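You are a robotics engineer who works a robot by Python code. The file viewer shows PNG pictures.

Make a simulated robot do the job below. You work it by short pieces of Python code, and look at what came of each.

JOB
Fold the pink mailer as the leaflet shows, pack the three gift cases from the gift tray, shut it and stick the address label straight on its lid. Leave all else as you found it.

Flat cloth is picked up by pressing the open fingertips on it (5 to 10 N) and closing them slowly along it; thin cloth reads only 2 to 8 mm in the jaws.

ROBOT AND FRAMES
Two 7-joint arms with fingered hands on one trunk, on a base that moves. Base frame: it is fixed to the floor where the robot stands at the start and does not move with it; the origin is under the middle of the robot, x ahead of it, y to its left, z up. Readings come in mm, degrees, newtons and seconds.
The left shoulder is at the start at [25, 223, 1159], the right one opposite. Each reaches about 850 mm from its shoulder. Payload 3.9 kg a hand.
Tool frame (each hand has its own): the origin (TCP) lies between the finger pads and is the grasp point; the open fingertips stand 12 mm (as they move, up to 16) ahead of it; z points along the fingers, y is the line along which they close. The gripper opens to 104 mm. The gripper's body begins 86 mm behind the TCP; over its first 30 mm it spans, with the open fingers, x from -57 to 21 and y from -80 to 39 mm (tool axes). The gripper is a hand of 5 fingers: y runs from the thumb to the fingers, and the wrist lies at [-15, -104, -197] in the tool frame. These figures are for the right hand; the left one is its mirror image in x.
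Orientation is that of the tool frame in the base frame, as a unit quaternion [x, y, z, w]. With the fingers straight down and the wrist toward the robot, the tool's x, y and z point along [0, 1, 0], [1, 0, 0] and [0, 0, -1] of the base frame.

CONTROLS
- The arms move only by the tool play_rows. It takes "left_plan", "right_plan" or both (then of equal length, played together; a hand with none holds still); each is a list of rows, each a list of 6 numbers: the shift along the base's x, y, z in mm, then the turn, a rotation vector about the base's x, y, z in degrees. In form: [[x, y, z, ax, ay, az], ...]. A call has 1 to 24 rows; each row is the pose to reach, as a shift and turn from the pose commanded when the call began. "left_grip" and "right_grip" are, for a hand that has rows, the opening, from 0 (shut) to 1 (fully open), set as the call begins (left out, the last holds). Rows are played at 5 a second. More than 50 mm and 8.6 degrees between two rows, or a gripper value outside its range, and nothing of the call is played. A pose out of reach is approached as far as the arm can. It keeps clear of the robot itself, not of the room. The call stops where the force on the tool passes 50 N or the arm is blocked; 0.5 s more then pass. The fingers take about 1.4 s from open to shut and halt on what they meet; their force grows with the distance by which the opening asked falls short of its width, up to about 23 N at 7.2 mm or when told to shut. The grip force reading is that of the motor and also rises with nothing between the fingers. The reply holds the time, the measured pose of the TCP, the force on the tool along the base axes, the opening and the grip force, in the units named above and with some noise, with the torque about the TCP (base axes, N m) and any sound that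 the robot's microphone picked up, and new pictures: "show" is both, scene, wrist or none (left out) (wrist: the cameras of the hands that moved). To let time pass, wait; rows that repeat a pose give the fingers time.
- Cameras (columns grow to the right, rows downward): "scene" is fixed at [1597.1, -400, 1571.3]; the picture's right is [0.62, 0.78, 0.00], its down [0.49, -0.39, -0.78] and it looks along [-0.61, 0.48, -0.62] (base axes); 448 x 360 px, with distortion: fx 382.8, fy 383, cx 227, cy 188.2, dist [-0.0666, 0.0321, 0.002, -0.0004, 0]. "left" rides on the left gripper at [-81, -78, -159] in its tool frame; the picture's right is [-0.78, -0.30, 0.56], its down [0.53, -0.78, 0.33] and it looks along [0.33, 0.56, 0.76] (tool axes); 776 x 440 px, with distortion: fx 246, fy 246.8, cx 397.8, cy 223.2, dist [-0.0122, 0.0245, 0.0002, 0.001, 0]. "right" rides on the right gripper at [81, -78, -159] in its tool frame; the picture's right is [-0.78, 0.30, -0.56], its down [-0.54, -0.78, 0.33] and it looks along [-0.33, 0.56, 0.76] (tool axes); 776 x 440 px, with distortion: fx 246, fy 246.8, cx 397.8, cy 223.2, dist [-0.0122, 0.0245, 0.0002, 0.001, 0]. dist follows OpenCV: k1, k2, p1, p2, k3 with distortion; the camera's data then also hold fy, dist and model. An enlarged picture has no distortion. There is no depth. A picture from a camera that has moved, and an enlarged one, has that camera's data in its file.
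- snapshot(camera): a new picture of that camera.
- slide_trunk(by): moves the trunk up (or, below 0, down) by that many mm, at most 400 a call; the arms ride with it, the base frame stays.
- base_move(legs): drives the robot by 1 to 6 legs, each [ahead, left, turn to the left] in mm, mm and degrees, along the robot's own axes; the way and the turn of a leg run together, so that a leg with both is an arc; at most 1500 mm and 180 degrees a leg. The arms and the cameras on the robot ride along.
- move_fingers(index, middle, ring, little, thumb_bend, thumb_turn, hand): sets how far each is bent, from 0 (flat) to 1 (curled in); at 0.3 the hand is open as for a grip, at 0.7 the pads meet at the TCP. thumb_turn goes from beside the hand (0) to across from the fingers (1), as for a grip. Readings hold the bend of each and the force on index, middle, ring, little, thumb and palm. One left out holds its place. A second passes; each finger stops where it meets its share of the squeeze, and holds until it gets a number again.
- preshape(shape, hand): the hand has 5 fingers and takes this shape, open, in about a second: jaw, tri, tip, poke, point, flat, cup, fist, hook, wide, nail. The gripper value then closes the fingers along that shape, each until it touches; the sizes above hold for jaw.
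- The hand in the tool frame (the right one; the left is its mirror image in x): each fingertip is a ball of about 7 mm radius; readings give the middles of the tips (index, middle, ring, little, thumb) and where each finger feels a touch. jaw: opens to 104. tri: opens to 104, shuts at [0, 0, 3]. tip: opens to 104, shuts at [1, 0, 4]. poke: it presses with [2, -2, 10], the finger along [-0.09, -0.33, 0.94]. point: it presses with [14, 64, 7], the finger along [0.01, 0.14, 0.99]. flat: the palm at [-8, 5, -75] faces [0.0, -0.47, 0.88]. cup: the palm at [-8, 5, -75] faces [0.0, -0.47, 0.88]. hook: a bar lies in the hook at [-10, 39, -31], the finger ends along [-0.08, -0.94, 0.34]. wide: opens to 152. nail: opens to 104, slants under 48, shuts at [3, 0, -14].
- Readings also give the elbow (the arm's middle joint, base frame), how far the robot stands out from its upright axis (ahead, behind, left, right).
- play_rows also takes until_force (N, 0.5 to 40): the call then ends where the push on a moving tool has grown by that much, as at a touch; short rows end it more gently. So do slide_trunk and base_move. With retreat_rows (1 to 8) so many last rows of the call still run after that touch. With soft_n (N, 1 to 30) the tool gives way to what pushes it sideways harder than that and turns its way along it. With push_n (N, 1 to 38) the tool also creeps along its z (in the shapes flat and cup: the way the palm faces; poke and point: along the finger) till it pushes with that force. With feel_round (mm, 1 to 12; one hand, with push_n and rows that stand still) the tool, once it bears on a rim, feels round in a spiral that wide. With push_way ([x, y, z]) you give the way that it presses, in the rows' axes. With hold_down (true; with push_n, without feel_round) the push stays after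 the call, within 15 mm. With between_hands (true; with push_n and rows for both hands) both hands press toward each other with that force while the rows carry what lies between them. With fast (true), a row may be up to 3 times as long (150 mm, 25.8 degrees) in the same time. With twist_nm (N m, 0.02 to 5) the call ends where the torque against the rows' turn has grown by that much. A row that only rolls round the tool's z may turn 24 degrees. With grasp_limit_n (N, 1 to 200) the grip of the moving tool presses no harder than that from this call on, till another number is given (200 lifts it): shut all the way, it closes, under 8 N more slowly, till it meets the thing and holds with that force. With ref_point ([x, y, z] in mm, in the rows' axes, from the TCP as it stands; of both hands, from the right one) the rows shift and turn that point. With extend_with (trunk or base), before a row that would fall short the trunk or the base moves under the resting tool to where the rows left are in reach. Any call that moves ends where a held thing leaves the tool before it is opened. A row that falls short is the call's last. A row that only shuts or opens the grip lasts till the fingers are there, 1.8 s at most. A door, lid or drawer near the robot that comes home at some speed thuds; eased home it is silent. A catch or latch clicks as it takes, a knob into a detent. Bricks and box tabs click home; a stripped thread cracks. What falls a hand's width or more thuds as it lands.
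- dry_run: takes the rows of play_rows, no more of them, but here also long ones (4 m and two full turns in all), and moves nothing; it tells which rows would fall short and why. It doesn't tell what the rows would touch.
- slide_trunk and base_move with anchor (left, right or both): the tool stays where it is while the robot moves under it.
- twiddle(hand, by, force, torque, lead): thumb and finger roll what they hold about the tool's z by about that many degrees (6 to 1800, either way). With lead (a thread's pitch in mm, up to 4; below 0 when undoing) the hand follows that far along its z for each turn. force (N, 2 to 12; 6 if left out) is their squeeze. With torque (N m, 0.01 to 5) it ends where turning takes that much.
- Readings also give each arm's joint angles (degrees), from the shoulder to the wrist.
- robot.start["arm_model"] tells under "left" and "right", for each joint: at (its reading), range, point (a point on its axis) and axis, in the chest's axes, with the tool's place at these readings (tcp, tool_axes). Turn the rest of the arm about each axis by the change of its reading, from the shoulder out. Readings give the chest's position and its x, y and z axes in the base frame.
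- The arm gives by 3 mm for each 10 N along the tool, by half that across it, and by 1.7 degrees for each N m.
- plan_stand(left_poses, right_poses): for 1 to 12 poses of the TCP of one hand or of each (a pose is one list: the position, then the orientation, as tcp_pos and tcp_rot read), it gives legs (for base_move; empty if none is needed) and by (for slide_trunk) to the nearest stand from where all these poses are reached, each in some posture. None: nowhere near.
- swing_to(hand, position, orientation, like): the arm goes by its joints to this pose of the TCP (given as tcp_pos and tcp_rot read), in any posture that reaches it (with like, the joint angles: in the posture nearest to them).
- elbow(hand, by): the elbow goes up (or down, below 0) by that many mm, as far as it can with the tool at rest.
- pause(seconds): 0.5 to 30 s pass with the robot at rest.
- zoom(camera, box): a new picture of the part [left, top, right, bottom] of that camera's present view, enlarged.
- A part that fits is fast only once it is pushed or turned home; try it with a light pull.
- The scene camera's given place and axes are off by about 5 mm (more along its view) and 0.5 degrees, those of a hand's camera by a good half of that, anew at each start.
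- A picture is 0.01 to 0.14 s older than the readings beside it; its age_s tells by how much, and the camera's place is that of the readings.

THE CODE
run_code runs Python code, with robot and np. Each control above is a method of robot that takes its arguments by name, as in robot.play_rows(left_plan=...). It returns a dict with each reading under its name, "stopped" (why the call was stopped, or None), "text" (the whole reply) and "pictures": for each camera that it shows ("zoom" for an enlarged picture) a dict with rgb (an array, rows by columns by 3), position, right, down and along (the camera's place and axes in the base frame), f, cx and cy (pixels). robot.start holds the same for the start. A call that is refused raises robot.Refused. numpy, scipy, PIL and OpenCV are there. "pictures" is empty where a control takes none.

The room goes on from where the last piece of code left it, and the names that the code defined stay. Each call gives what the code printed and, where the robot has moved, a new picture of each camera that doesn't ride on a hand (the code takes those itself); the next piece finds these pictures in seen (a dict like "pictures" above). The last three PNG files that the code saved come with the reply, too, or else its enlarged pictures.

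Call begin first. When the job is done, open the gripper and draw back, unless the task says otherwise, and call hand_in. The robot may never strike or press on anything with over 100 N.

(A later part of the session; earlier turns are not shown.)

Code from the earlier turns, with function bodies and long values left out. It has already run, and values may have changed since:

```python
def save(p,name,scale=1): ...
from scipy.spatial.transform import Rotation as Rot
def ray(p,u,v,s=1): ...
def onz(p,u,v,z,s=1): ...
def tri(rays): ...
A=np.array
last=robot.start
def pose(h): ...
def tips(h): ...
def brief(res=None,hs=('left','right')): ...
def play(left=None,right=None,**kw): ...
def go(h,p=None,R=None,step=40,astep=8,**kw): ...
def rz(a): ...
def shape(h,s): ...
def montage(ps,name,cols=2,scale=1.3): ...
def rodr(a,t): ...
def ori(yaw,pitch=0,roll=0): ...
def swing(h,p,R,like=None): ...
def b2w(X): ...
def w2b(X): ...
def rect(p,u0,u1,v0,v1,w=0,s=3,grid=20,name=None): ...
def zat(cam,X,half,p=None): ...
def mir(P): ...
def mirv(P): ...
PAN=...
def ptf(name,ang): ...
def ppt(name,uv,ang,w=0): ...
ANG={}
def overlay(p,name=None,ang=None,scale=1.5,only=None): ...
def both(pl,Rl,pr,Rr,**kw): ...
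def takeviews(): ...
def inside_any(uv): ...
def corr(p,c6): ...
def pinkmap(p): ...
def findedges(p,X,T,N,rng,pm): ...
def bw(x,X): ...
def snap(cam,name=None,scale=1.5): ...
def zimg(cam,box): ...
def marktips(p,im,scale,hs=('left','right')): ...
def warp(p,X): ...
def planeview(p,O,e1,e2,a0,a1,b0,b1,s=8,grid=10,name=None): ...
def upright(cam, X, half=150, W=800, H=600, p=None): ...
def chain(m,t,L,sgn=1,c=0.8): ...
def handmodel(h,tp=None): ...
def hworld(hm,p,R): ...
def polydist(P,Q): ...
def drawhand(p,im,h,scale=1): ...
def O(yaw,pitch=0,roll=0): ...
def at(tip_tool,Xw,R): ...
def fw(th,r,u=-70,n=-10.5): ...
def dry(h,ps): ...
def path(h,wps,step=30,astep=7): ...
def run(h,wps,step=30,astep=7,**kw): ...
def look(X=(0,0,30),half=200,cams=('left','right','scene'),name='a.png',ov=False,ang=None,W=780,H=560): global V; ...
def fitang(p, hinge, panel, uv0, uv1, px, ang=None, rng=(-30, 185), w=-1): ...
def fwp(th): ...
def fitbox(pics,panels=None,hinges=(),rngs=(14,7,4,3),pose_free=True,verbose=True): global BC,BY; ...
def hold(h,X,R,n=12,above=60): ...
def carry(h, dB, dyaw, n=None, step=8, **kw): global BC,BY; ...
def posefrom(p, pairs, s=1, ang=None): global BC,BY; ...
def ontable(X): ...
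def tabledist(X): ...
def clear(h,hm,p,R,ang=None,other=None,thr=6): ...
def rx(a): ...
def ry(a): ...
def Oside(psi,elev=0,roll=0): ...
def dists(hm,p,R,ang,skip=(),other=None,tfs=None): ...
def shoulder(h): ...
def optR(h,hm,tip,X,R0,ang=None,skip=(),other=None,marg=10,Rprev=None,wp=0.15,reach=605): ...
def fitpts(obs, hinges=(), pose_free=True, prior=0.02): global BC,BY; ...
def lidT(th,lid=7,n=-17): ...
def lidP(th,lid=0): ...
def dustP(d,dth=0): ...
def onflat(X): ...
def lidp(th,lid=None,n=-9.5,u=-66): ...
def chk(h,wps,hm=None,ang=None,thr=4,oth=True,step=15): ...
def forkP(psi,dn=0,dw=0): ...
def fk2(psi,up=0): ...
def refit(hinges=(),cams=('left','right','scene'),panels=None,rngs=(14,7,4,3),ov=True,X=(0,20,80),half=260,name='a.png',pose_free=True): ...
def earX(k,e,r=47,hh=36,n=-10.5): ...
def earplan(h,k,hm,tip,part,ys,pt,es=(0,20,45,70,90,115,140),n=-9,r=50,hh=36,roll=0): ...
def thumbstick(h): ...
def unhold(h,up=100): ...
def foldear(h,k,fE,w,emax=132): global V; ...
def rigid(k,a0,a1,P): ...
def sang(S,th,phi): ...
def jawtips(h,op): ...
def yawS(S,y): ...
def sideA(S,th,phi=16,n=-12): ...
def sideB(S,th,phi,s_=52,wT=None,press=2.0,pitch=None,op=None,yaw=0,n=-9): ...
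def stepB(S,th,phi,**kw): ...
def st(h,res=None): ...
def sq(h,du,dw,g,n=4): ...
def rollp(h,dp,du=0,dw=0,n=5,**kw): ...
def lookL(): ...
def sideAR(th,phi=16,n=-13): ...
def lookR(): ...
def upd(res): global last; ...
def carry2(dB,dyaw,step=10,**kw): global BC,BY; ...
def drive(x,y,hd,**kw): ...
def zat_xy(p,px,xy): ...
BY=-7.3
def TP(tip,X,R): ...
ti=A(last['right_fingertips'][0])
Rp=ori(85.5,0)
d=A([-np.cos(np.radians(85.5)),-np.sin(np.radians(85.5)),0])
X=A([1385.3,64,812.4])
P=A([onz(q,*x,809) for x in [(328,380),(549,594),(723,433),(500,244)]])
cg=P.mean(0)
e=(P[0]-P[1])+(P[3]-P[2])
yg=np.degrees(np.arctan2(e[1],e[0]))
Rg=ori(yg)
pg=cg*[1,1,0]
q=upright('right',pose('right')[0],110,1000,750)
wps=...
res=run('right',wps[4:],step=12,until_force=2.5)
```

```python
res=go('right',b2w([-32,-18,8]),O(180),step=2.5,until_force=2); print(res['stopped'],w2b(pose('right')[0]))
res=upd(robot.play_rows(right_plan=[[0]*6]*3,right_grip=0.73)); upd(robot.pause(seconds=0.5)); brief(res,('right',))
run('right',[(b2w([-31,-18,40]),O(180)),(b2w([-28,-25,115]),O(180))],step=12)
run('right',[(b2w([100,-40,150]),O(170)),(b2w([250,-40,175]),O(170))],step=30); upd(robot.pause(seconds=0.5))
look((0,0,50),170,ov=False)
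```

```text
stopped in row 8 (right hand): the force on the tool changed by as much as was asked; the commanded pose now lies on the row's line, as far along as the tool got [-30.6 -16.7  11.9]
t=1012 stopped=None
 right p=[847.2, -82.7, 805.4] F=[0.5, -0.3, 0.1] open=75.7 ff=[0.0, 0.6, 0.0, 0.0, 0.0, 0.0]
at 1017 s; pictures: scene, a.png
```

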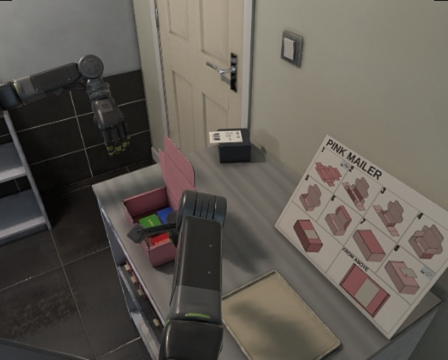

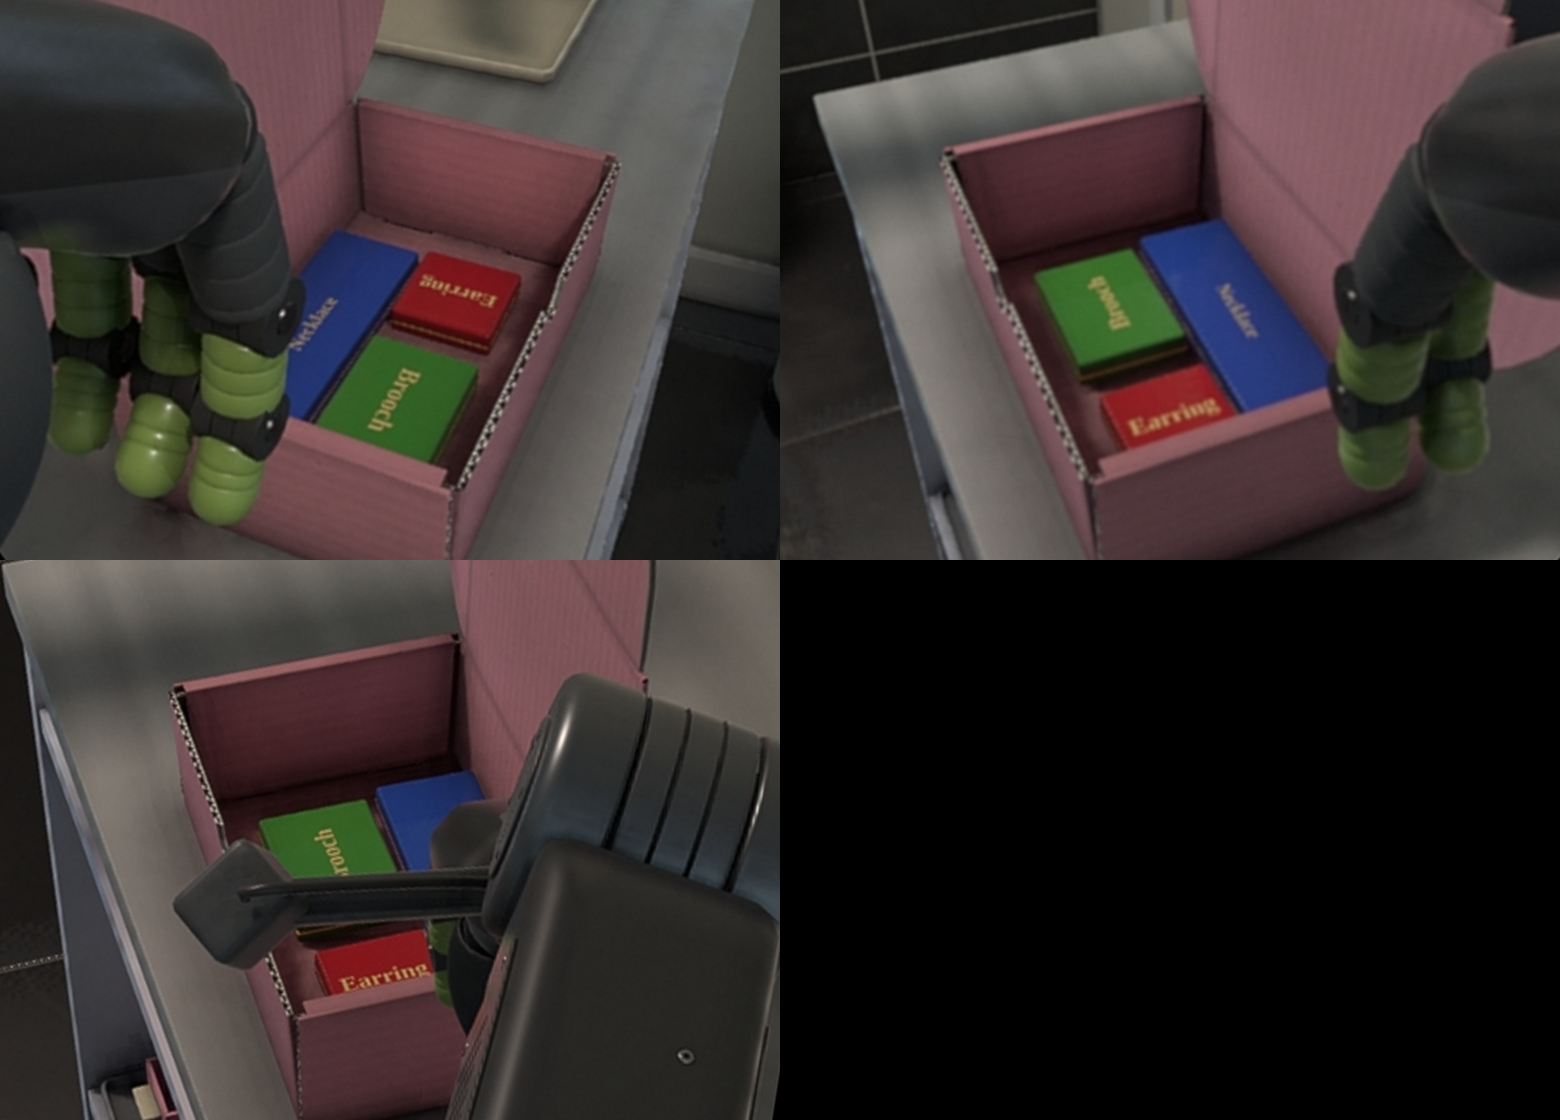

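```python
for k in ('dR','tuck','lid','front'): print(k,PAN[k][:3],np.round(A(PAN[k][3]),1).tolist())
drive(826,-532,83.0,anchor='both')
both(b2w([-270,-60,175]),O(10),b2w([270,-60,175]),O(170)); upd(robot.pause(seconds=0.5))
look((0,20,110),230,ov=False,W=900,H=700)
```

```text
dR ('lid', (96.5, 0), (0, -1)) [[97.0, 138.0], [107.0, 140.0], [117.0, 145.0], [127.0, 153.0], [137.0, 164.0], [147.0, 178.0], [156.8, 193.0], [156.8, 237.0], [97.0, 258.5]]
tuck ('lid', (0, 265.3), (1, 0)) [[92.5, 265.3], [92.5, 308.0], [91.0, 315.5], [86.6, 322.1], [80.0, 326.5], [72.5, 328.0], [-72.5, 328.0], [-80.0, 326.5], [-86.6, 322.1], [-91.0, 315.5], [-92.5, 308.0], [-92.5, 265.3]]
lid ('back', (0, 135.5), (1, 0)) [[-97.3, 135.5], [-97.3, 265.3], [97.3, 265.3], [97.3, 135.5]]
front ('base', (0, -66.6), (-1, 0)) [[-105.0, -66.6], [-105.0, -134.7], [-12.0, -134.7], [-8.0, -126.0], [0.0, -123.0], [8.0, -126.0], [12.0, -134.7], [105.0, -134.7], [105.0, -66.6]]
None [832.3, -535.4, 83.0] [647.5 -88.9 969.7] [1124.2 -141.4  968.4]
at 1023 s; pictures: scene, a.png
```

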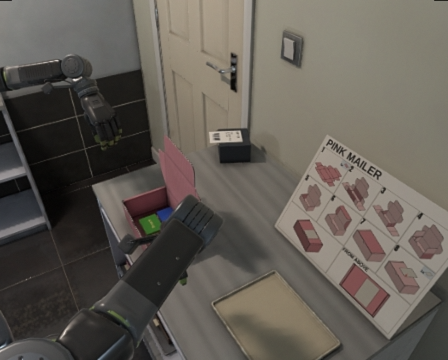

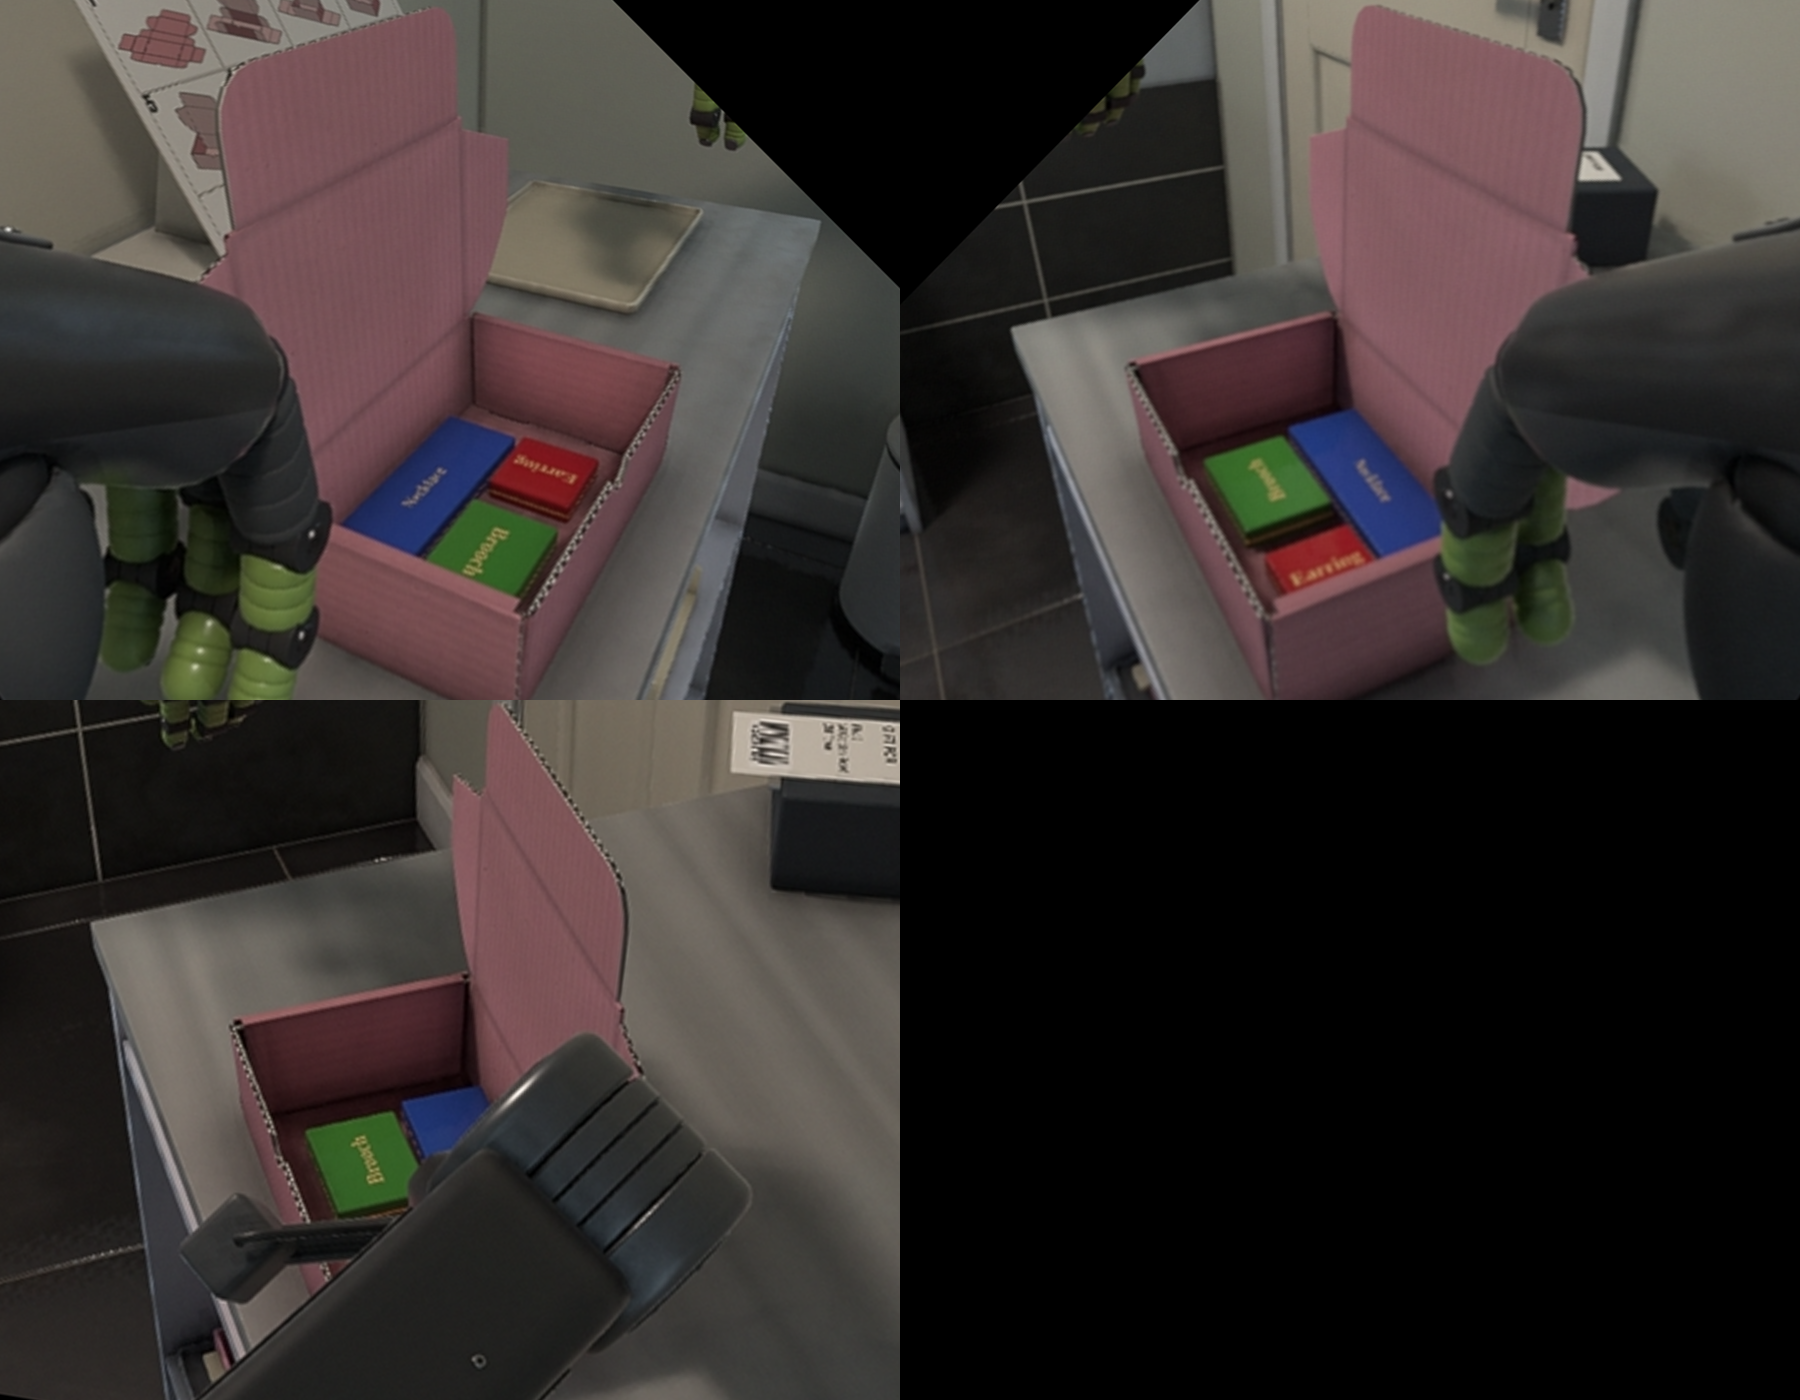

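```python
L,R_,S_=V['left'],V['right'],V['scene']
for n,o in [('frontL',[(L,524,617),(R_,227,364),(S_,231,322)]),('frontR',[(L,680,371),(R_,368,615)]),('lidL',[(L,226,234),(R_,447,118)]),('lidR',[(L,461,117),(R_,676,234),(S_,620,304)]),('backL',[(R_,437,314),(S_,468,274)])]:
    X,r=tri([ray(*a) for a in o]); print(n,w2b(X),r)
obs=[(L,(524,617),'front',(-105,-134.7)),(R_,(227,364),'front',(-105,-134.7)),(S_,(231,322),'front',(-105,-134.7)),(L,(680,371),'front',(105,-134.7)),(R_,(368,615),'front',(105,-134.7)),
(L,(226,234),'lid',(-97.3,265.3)),(R_,(447,118),'lid',(-97.3,265.3)),(L,(461,117),'lid',(97.3,265.3)),(R_,(676,234),'lid',(97.3,265.3)),(S_,(620,304),'lid',(97.3,265.3)),
(R_,(437,314),'back',(-104,135.5)),(S_,(468,274),'back',(-104,135.5)),(L,(472,314),'back',(104,135.5)),(L,(507,138),'dR',(156.8,237)),(R_,(409,137),'dL',(-156.8,237)),(S_,(455,75),'dL',(-156.8,237))]
ANG.update(back=88)
fitpts(obs,hinges=('front','lid','dL','dR'))
montage([{'rgb':overlay(V[c],scale=1)} for c in ('left','right','scene')],'a.png',2,1)
```

```text
frontL [-107.9  -71.2   68.9] [0.4, 0.1, 0.5]
frontR [105.  -74.3  68.2] [1.4, 1.4]
lidL [-95.6  69.3 199.1] [0.7, 0.7]
lidR [ 98.   67.3 200.7] [2.2, 1.0, 1.2]
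backL [-110.8   68.9   65.2] [0.3, 0.3]
res [0.5 2.  2.2 2.4 1.9 2.7 0.8 2.3 3.6 3.3 1.1 2.8 3.2 2.1 1.8 1.4] [878.1 -73.7 793.6] -8.2 {'front': 87.4, 'lid': -0.2, 'dL': -4.4, 'dR': 1.5}
at 1023 s; pictures: a.png
```

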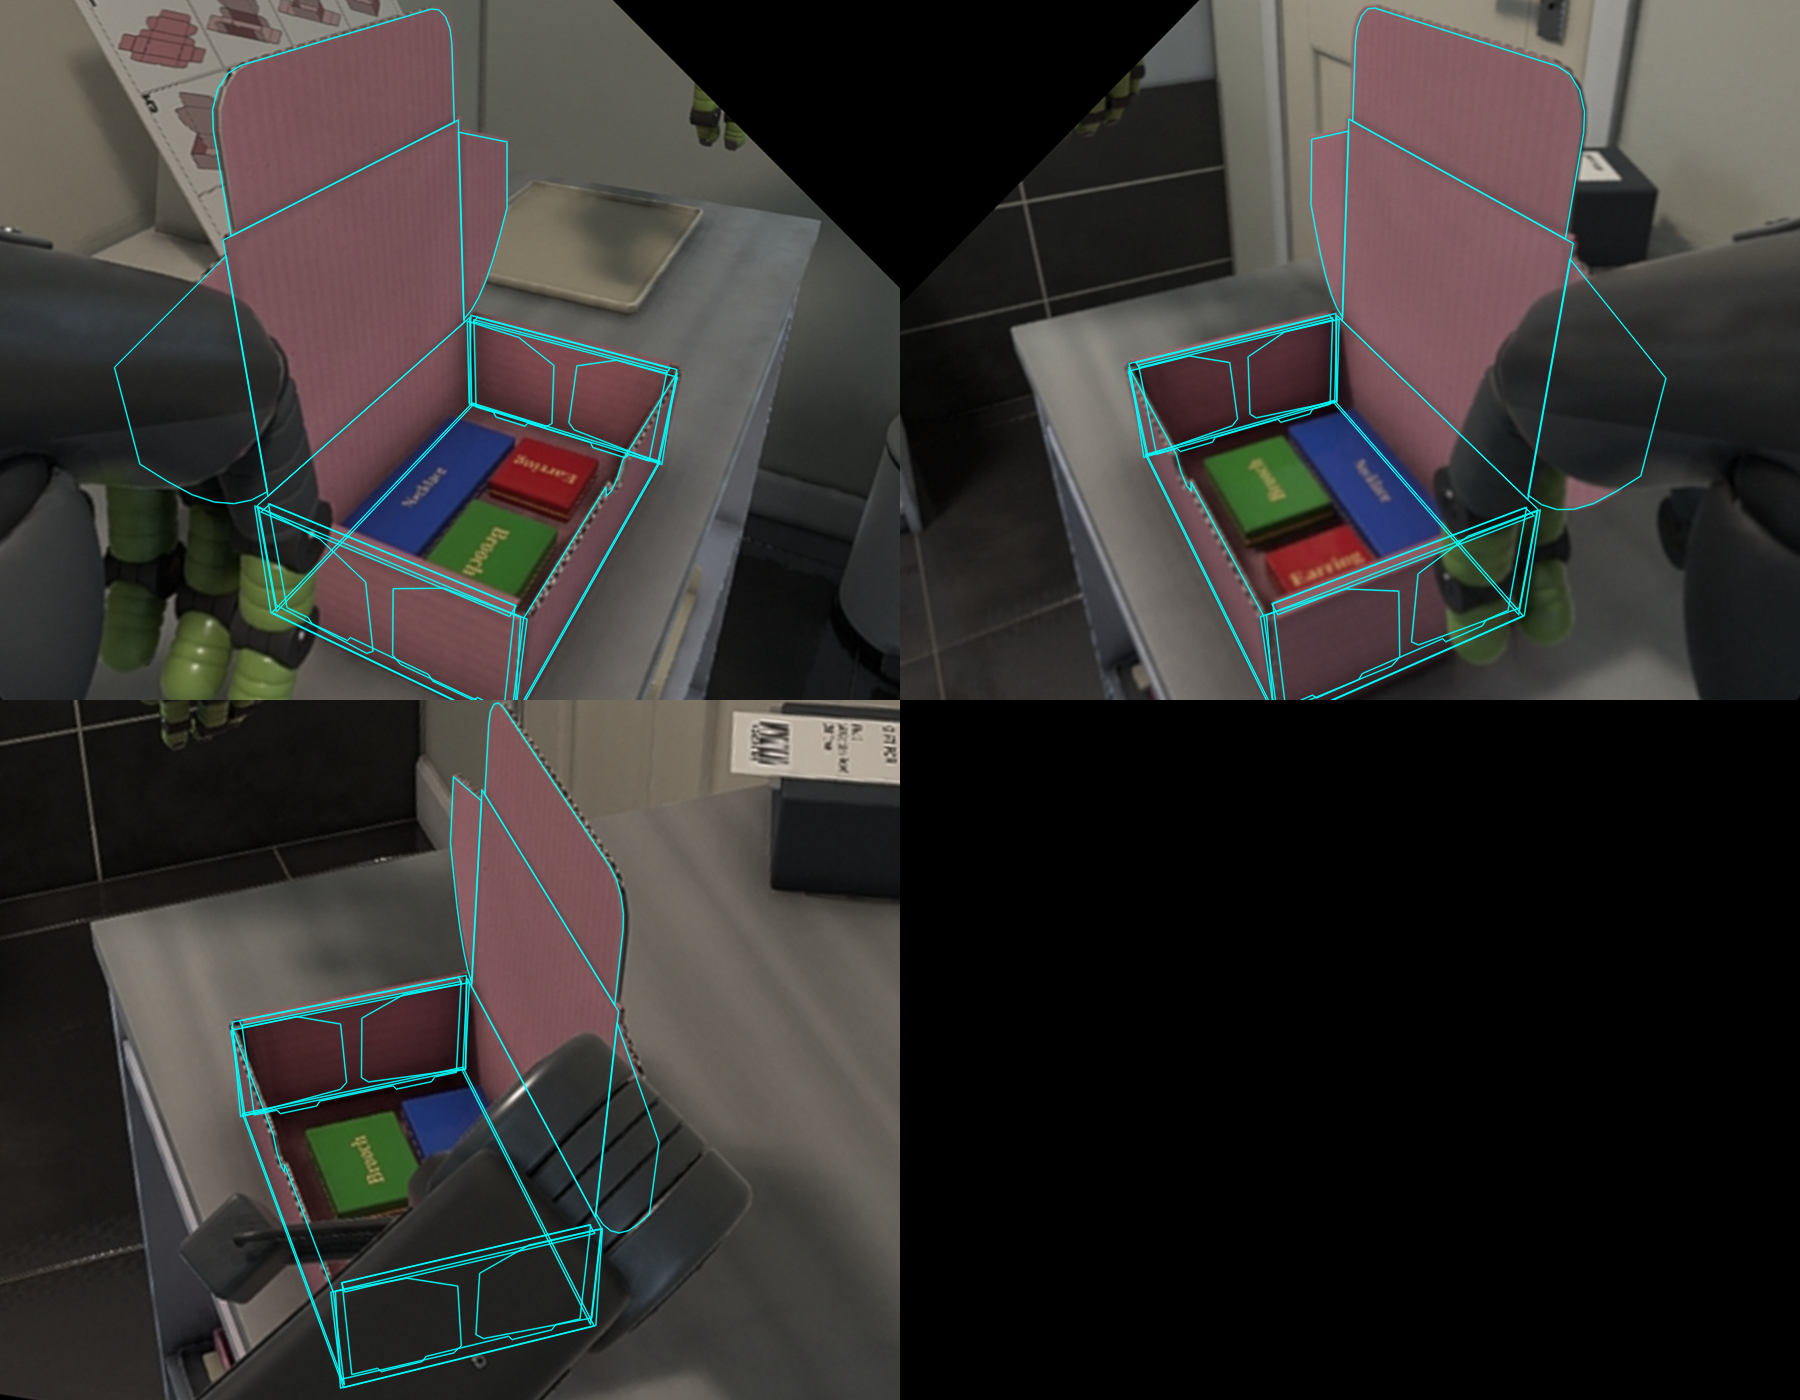

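```python
def tuckpose(phi,u=72,r=42,tilt=15,lid=None,back=0,extra=0):
    ang={**ANG,'tuck':phi}
    if lid is not None: ang['lid']=lid
    Rk,t=ptf('tuck',ang)
    Rl=Rot.from_matrix(A([[0,1,0],[0,0,-1],[-1,0,0.]]).T)   # columns x,y,z in flat coords
    Rl=Rot.from_euler('z',tilt,degrees=True)*Rl
    R=rz(BY)*rx(extra)*Rot.from_matrix(Rk)*Rl
    return b2w(Rk@A([u,265.3+r,-1])+t)-R.apply([0,0,back]),R
p,R=tuckpose(0); print(w2b(p),(rz(-BY)*R).as_matrix())
hmR=handmodel('right',A([[9,7.5,4],[-8,7.5,4],[-24.6,-7.2,-55.6],[-35.9,-8.0,-62.0],[0,-8,3]]))
hmL=handmodel('left',jawtips('left',6)); pL,RL=b2w([-104.3,-28,42]),O(0)
print('L',clear('left',hmL,pL,RL,thr=3))
for phi in (0,30,60,90,105,115):
    p,R=tuckpose(phi); print(phi,w2b(p),clear('right',hmR,p,R,{'tuck':phi},(hmL,pL,RL),thr=8)); dry('right',[(p,R)])
dry('right',path('right',[tuckpose(0,back=100)],150,30)+[tuckpose(a) for a in range(0,116,15)])
```

```text
[ 72.   75.5 239.5] [[-0.3 -0.  -1. ]
 [ 0.   1.  -0. ]
 [ 1.  -0.  -0.3]]
L thumb/eFL:0 thumb/oL:-1 index/iL:-1 middle/iL:-1 ring/iL:0 little/iL:2
0 [ 72.   75.5 239.5] index/tuck:-1 middle/tuck:-1 thumbM/tuck:7 thumb/tuck:-1
every row is in reach
30 [ 72.   54.3 234.7] index/tuck:-1 middle/tuck:-1 thumbM/tuck:7 thumb/tuck:-1
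every row is in reach
60 [ 72.   38.4 219.9] index/tuck:0 middle/tuck:0 thumbM/tuck:7 thumb/tuck:-1
every row is in reach
90 [ 72.   31.9 199.2] index/tuck:0 middle/tuck:0 thumbM/tuck:7 thumb/tuck:-1
every row is in reach
105 [ 72.   33.  188.2] index/tuck:0 middle/tuck:0 thumbM/tuck:7 thumb/tuck:-1
every row is in reach
115 [ 72.   35.2 181.3] index/tuck:0 middle/tuck:0 thumbM/tuck:7 thumb/tuck:-1
every row is in reach
every row is in reach
at 1023 s; pictures: scene
```

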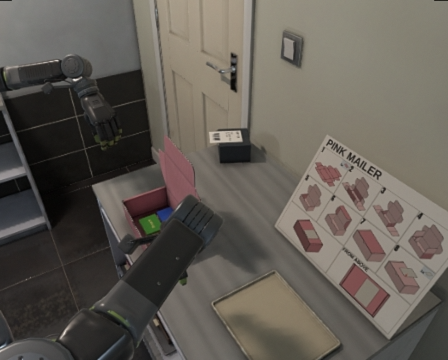

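```python
wl=[(b2w([-200,-50,150]),O(0)),(b2w([-104.3,-28,110]),O(0))]
chk('left',wl+[(pL,RL)])
run('left',wl); res=go('left',pL,RL,step=10,until_force=3); st('left',res)
res=upd(robot.play_rows(left_plan=[[0]*6]*3,left_grip=0,grasp_limit_n=200)); st('left',res)
res=upd(robot.play_rows(left_plan=[[0]*6]*6,push_n=10,hold_down=True)); st('left',res)
wr=[(b2w([270,0,260]),tuckpose(0)[1]),tuckpose(0,back=90)]
chk('right',wr)
run('right',wr,right_grip=0.3); upd(robot.pause(seconds=1)); print(last['right_fingertips'],last['right_joint angles'])
look((40,60,190),170,ov=True)
```

```text
every row is in reach
l tcp [-104.1  -27.8   39.9] F [-0.1, 0.3, 0.6] ff [0.0, 0.1, 0.0, 0.0, 0.0, 0.0]  
l tcp [-104.6  -29.3   40.6] F [-0.9, -0.3, 0.3] ff [18.0, 2.8, 3.7, 1.7, 26.2, 0.1]  
l tcp [-101.8  -30.9   40.1] F [-2.0, -3.5, 9.7] ff [13.4, 3.6, 4.5, 1.2, 24.1, 0.0]  
every row is in reach
[[9.5, 23.2, 3.6], [-9.3, 22.3, 3.9], [-24.5, -7.1, -54.5], [-35.1, -8.8, -62.2], [0.7, -24.2, 3.4]] [52.7, 58.4, -62.3, 95.8, 129.8, -20.2, 21.0]
at 1038 s; pictures: scene, a.png
```

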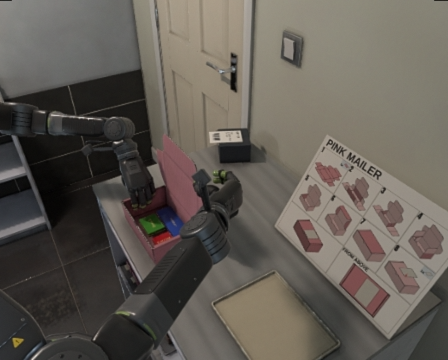

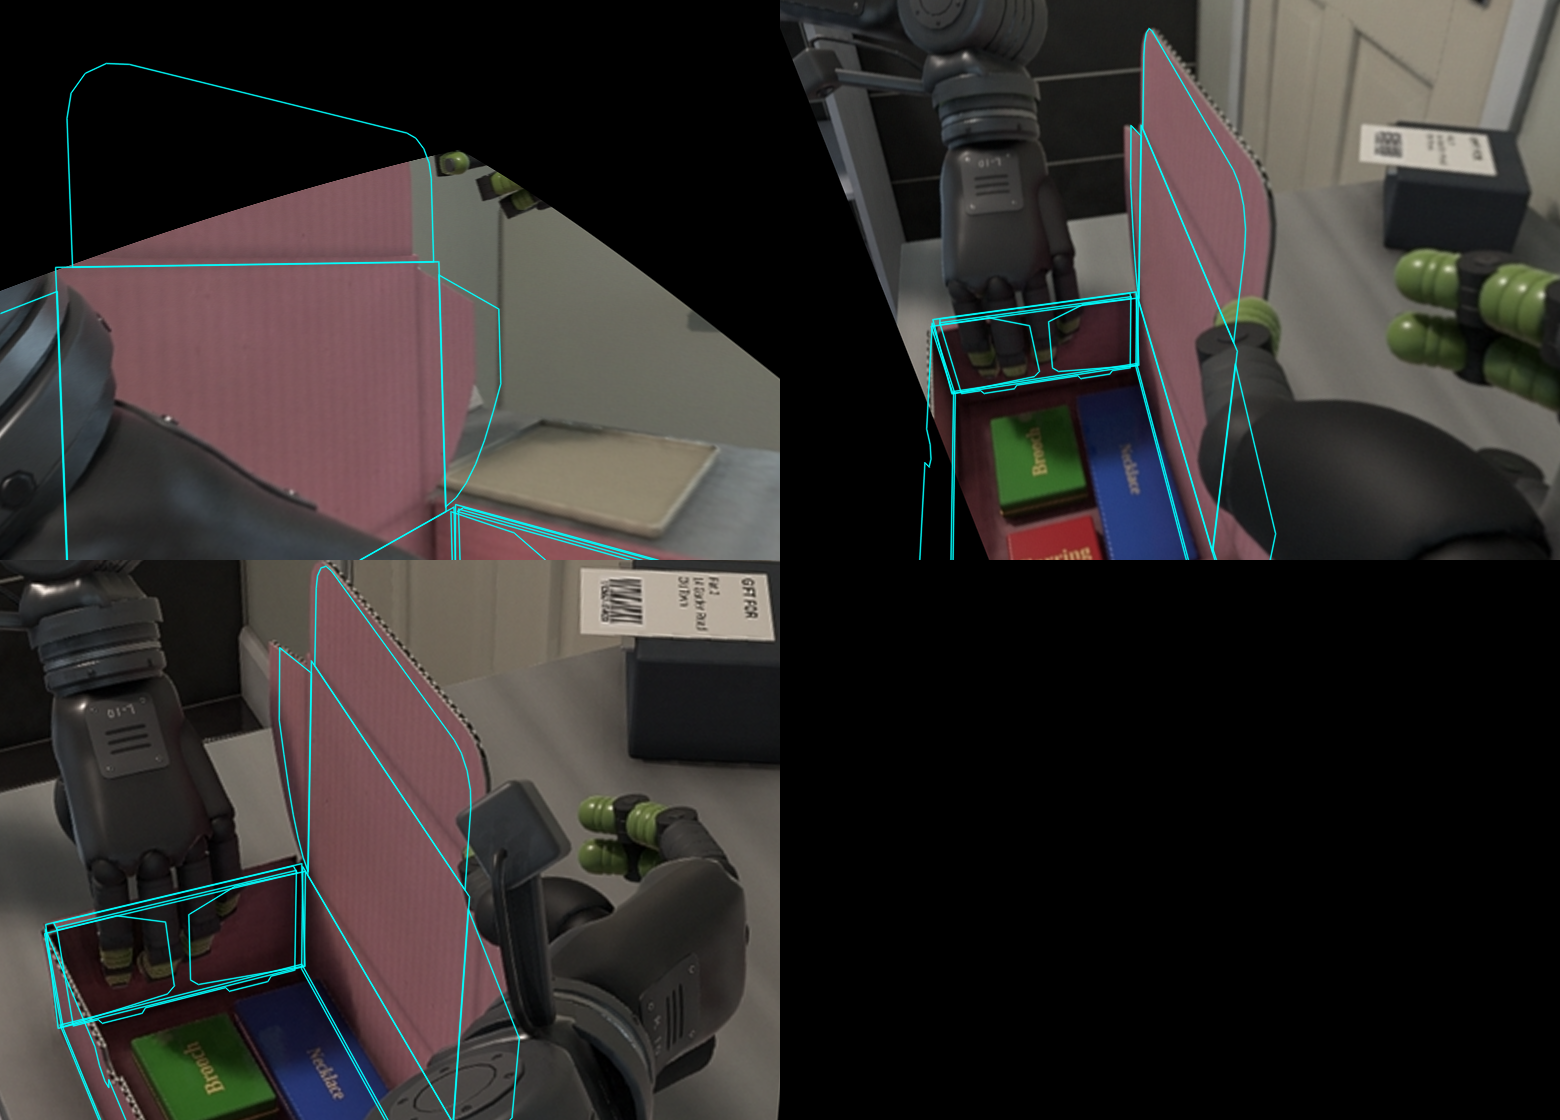

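```python
L,R_,S_=V['left'],V['right'],V['scene']
obs=[(L,(415,256),'lid',(97.3,265.3)),(L,(474,296),'dR',(156.8,237)),(L,(436,501),'back',(104,135.5)),(R_,(346,125),'dL',(-156.8,237)),(S_,(272,83),'dL',(-156.8,237)),(S_,(43,372),'front',(-105,-134.7)),(R_,(150,326),'front',(-105,-134.7)),(S_,(300,303),'back',(-104,135.5))]
fitpts(obs,hinges=(),prior=0.3)
refit(hinges=('lid','tuck'),panels=['tuck','lid','dL','dR'],rngs=(7,4,3),X=(40,60,190),half=170)
```

```text
res [3.1 7.1 2.8 1.6 1.  1.8 0.8 0.4] [878.9 -68.6 793.6] -5.2 {}
fit [11, 38, 35] res 0.14 [879.9 -68.3 793.6] -4.6 {'lid': -0.1, 'tuck': 2.0}
at 1038 s; pictures: a.png
```

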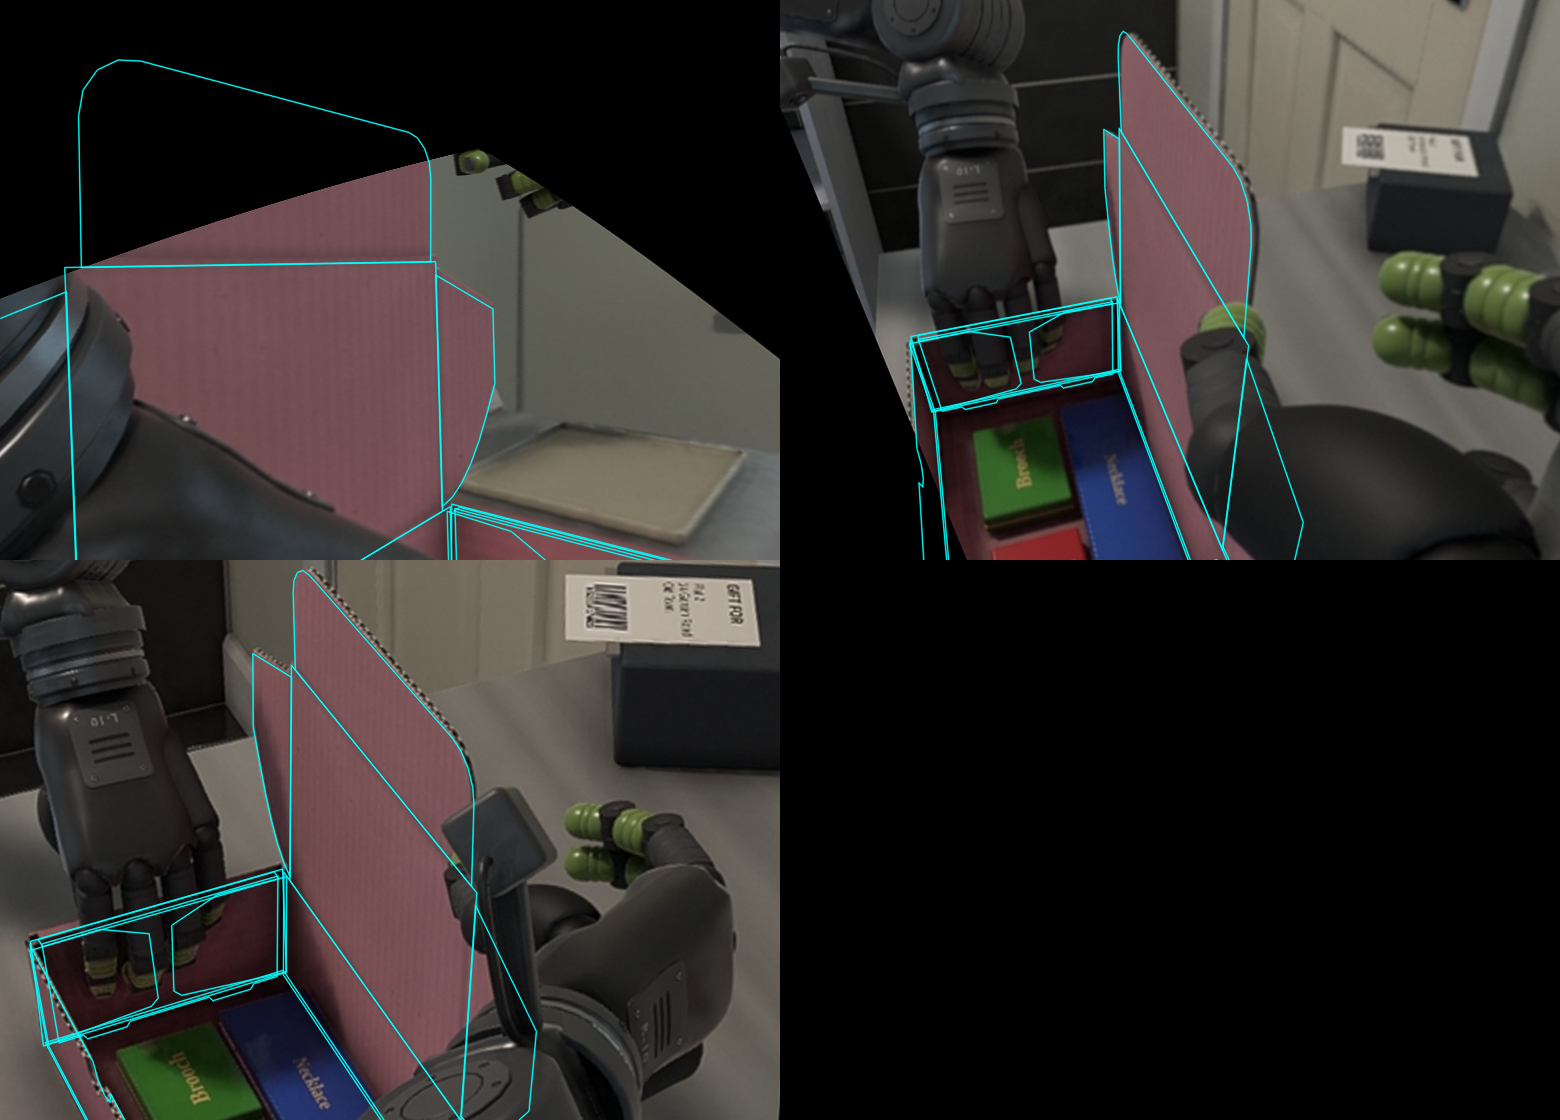

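```python
ANG.update(tuck=0,lid=0)
def tp2(*a,**k):
    p,R=tuckpose(*a,**k); return p+[0,0,2],R
chk('right',[tp2(0,back=60),tp2(0)])
res=run('right',[tp2(0,back=60),tp2(0)],step=10,until_force=3); st('right',res)
res=upd(robot.play_rows(right_plan=[[0]*6]*3,right_grip=0,grasp_limit_n=200)); st('right',res)
for a0 in (0,25):
    res=play(right=[tp2(a) for a in np.arange(a0+2.5,a0+25.1,2.5)],until_force=12); st('right',res); st('left')
    if res['stopped']: break
look((20,50,170),170,ov=True,ang={**ANG,'tuck':50})
```

```text
every row is in reach
r tcp [ 71.1  75.1 241.7] F [-0.1, 0.3, -0.4] ff [0.1, 0.0, 0.0, 0.0, 0.0, 0.0]  
r tcp [ 71.6  75.1 240.6] F [-1.3, -0.8, -0.7] ff [9.9, 10.6, 0.0, 0.0, 20.4, 0.0]  
r tcp [ 72.7  58.7 239.7] F [-0.7, -0.3, 2.9] ff [11.1, 10.6, 0.0, 0.0, 21.2, 0.1]  
l tcp [-105.   -28.8   39.1] F [-0.2, -1.2, 8.8] ff [12.9, 3.2, 3.5, 4.4, 23.6, 0.0]  
r tcp [ 72.8  39.7 232.4] F [0.5, -1.7, 10.2] ff [12.9, 13.5, 0.0, 0.0, 23.2, 0.0]  
l tcp [-105.1  -28.9   39. ] F [0.2, 0.5, 9.8] ff [13.4, 3.1, 2.1, 5.1, 23.5, 0.1]
at 1050 s; pictures: scene, a.png
```

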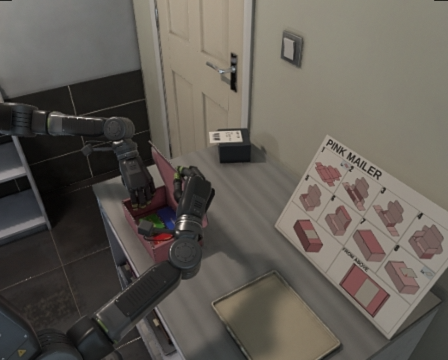

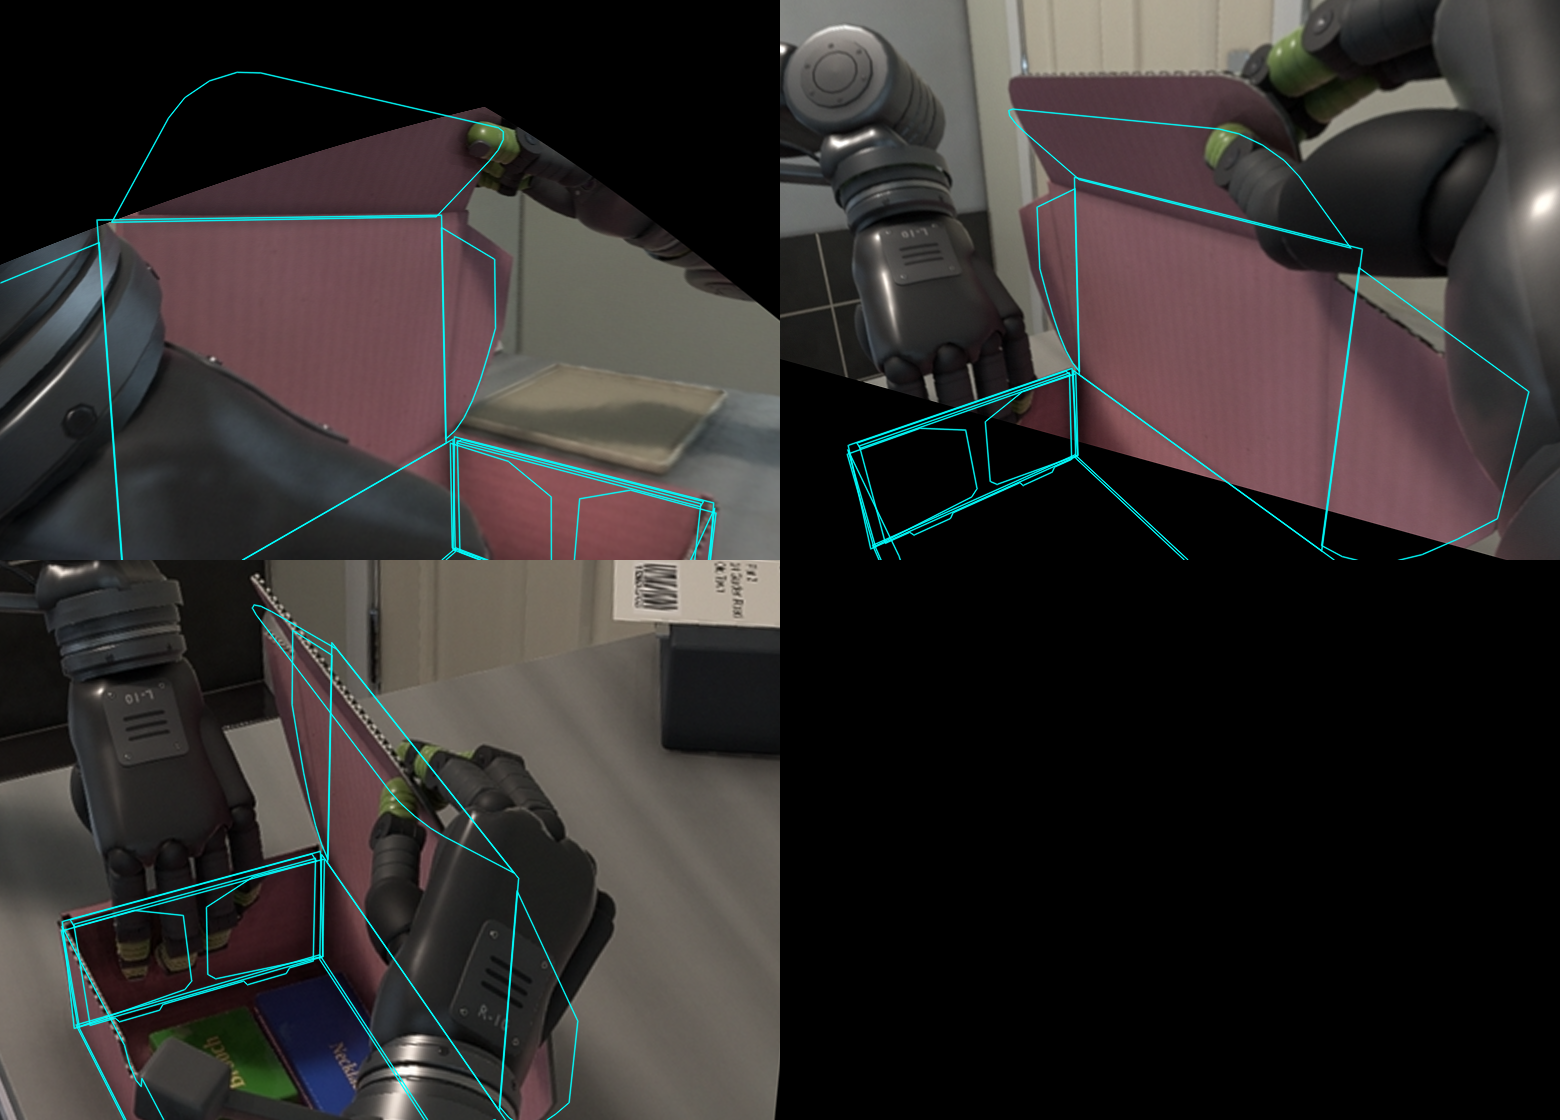

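```python
for a0 in (50,62.5):
    res=play(right=[tp2(a) for a in np.arange(a0+2.5,a0+12.6,2.5)],until_force=7); st('right',res); print(last['right_fingertips'])
    if res['stopped']: break
look((20,50,170),170,ov=True,ang={**ANG,'tuck':75})
```

```text
r tcp [ 71.6  37.6 217.1] F [-0.9, -1.9, 5.5] ff [11.1, 12.0, 0.0, 0.1, 18.9, 0.0]  
[[7.7, 4.2, 3.4], [-8.2, 4.9, 5.2], [-25.3, -3.5, -66.0], [-37.8, -6.0, -70.9], [-4.2, -7.5, 1.1]]
r tcp [ 72.2  33.7 209.7] F [0.3, -1.1, 2.6] ff [13.4, 9.9, 0.1, 0.1, 20.8, 0.0]  
[[11.7, 3.5, 4.0], [-8.4, 4.0, 3.7], [-25.3, -3.5, -66.0], [-37.8, -6.0, -70.9], [-2.3, -8.2, 1.7]]
at 1053 s; pictures: scene, a.png
```

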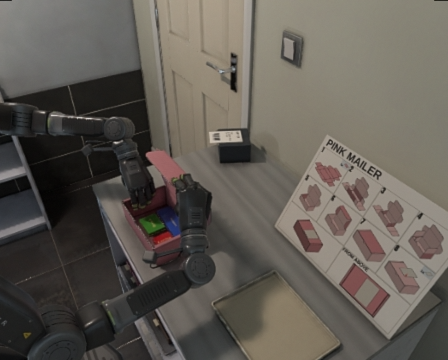

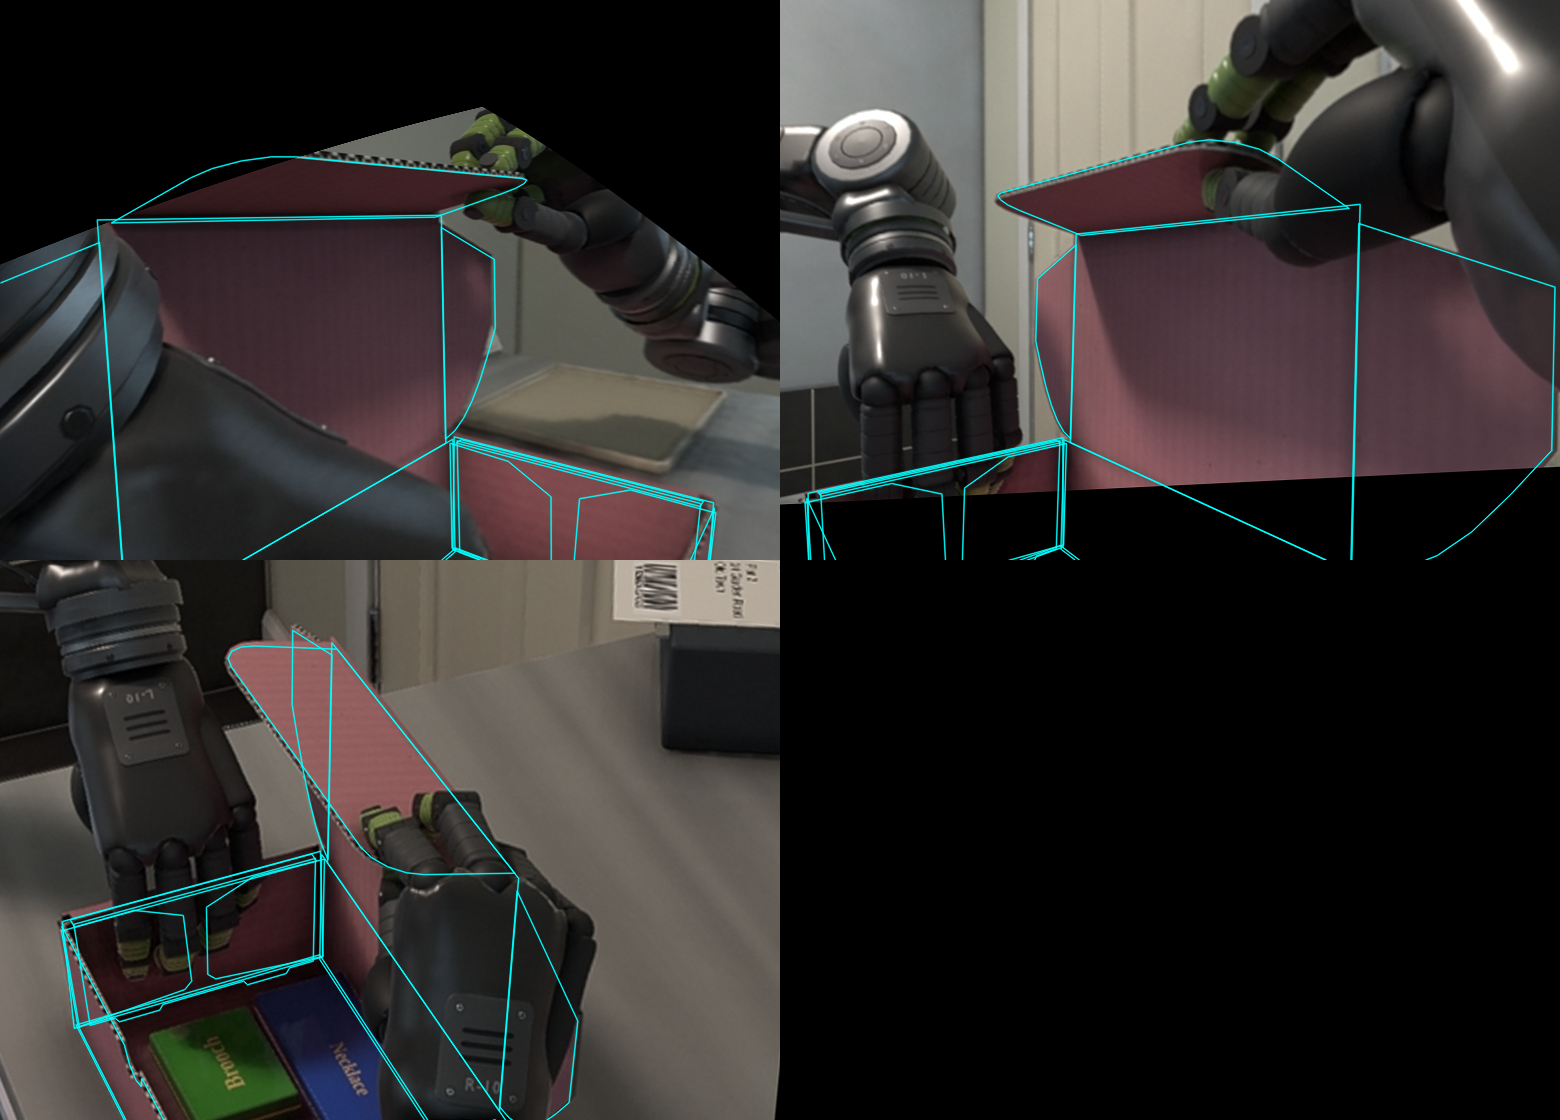

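```python
res=play(right=[tp2(a) for a in np.linspace(78,101,8)],until_force=7); st('right',res)
look((20,50,170),170,ov=True,ang={**ANG,'tuck':101},name='b.png',cams=('left','right'))
res=play(right=[tp2(a) for a in np.linspace(96,64,8)]); st('right',res)
res=upd(robot.play_rows(right_plan=[[0]*6]*3,right_grip=0.3)); upd(robot.pause(seconds=0.5))
res=run('right',[tp2(64,back=100)],step=15); st('right',res)
ANG['tuck']=64
refit(hinges=('lid','tuck'),panels=['tuck','lid','dL','dR'],rngs=(10,7,4,3),X=(20,50,170),half=170,pose_free=False)
```

```text
r tcp [ 70.3  31.7 193. ] F [-1.1, -1.5, 3.1] ff [12.2, 9.7, 0.0, 0.0, 18.5, 0.0]  
r tcp [ 68.8  36.6 219.4] F [-2.6, -0.2, 0.5] ff [10.8, 9.6, 0.0, 0.0, 19.2, 0.0]  
r tcp [167.6  13.8 233.1] F [-0.2, -0.7, 0.6] ff [0.0, 0.1, 0.0, 0.0, 0.1, 0.1]  
fit [15, 45, 12] res 0.78 [879.9 -68.3 793.6] -4.6 {'lid': -1.1, 'tuck': 63.0}
at 1063 s; pictures: scene, b.png, a.png
```

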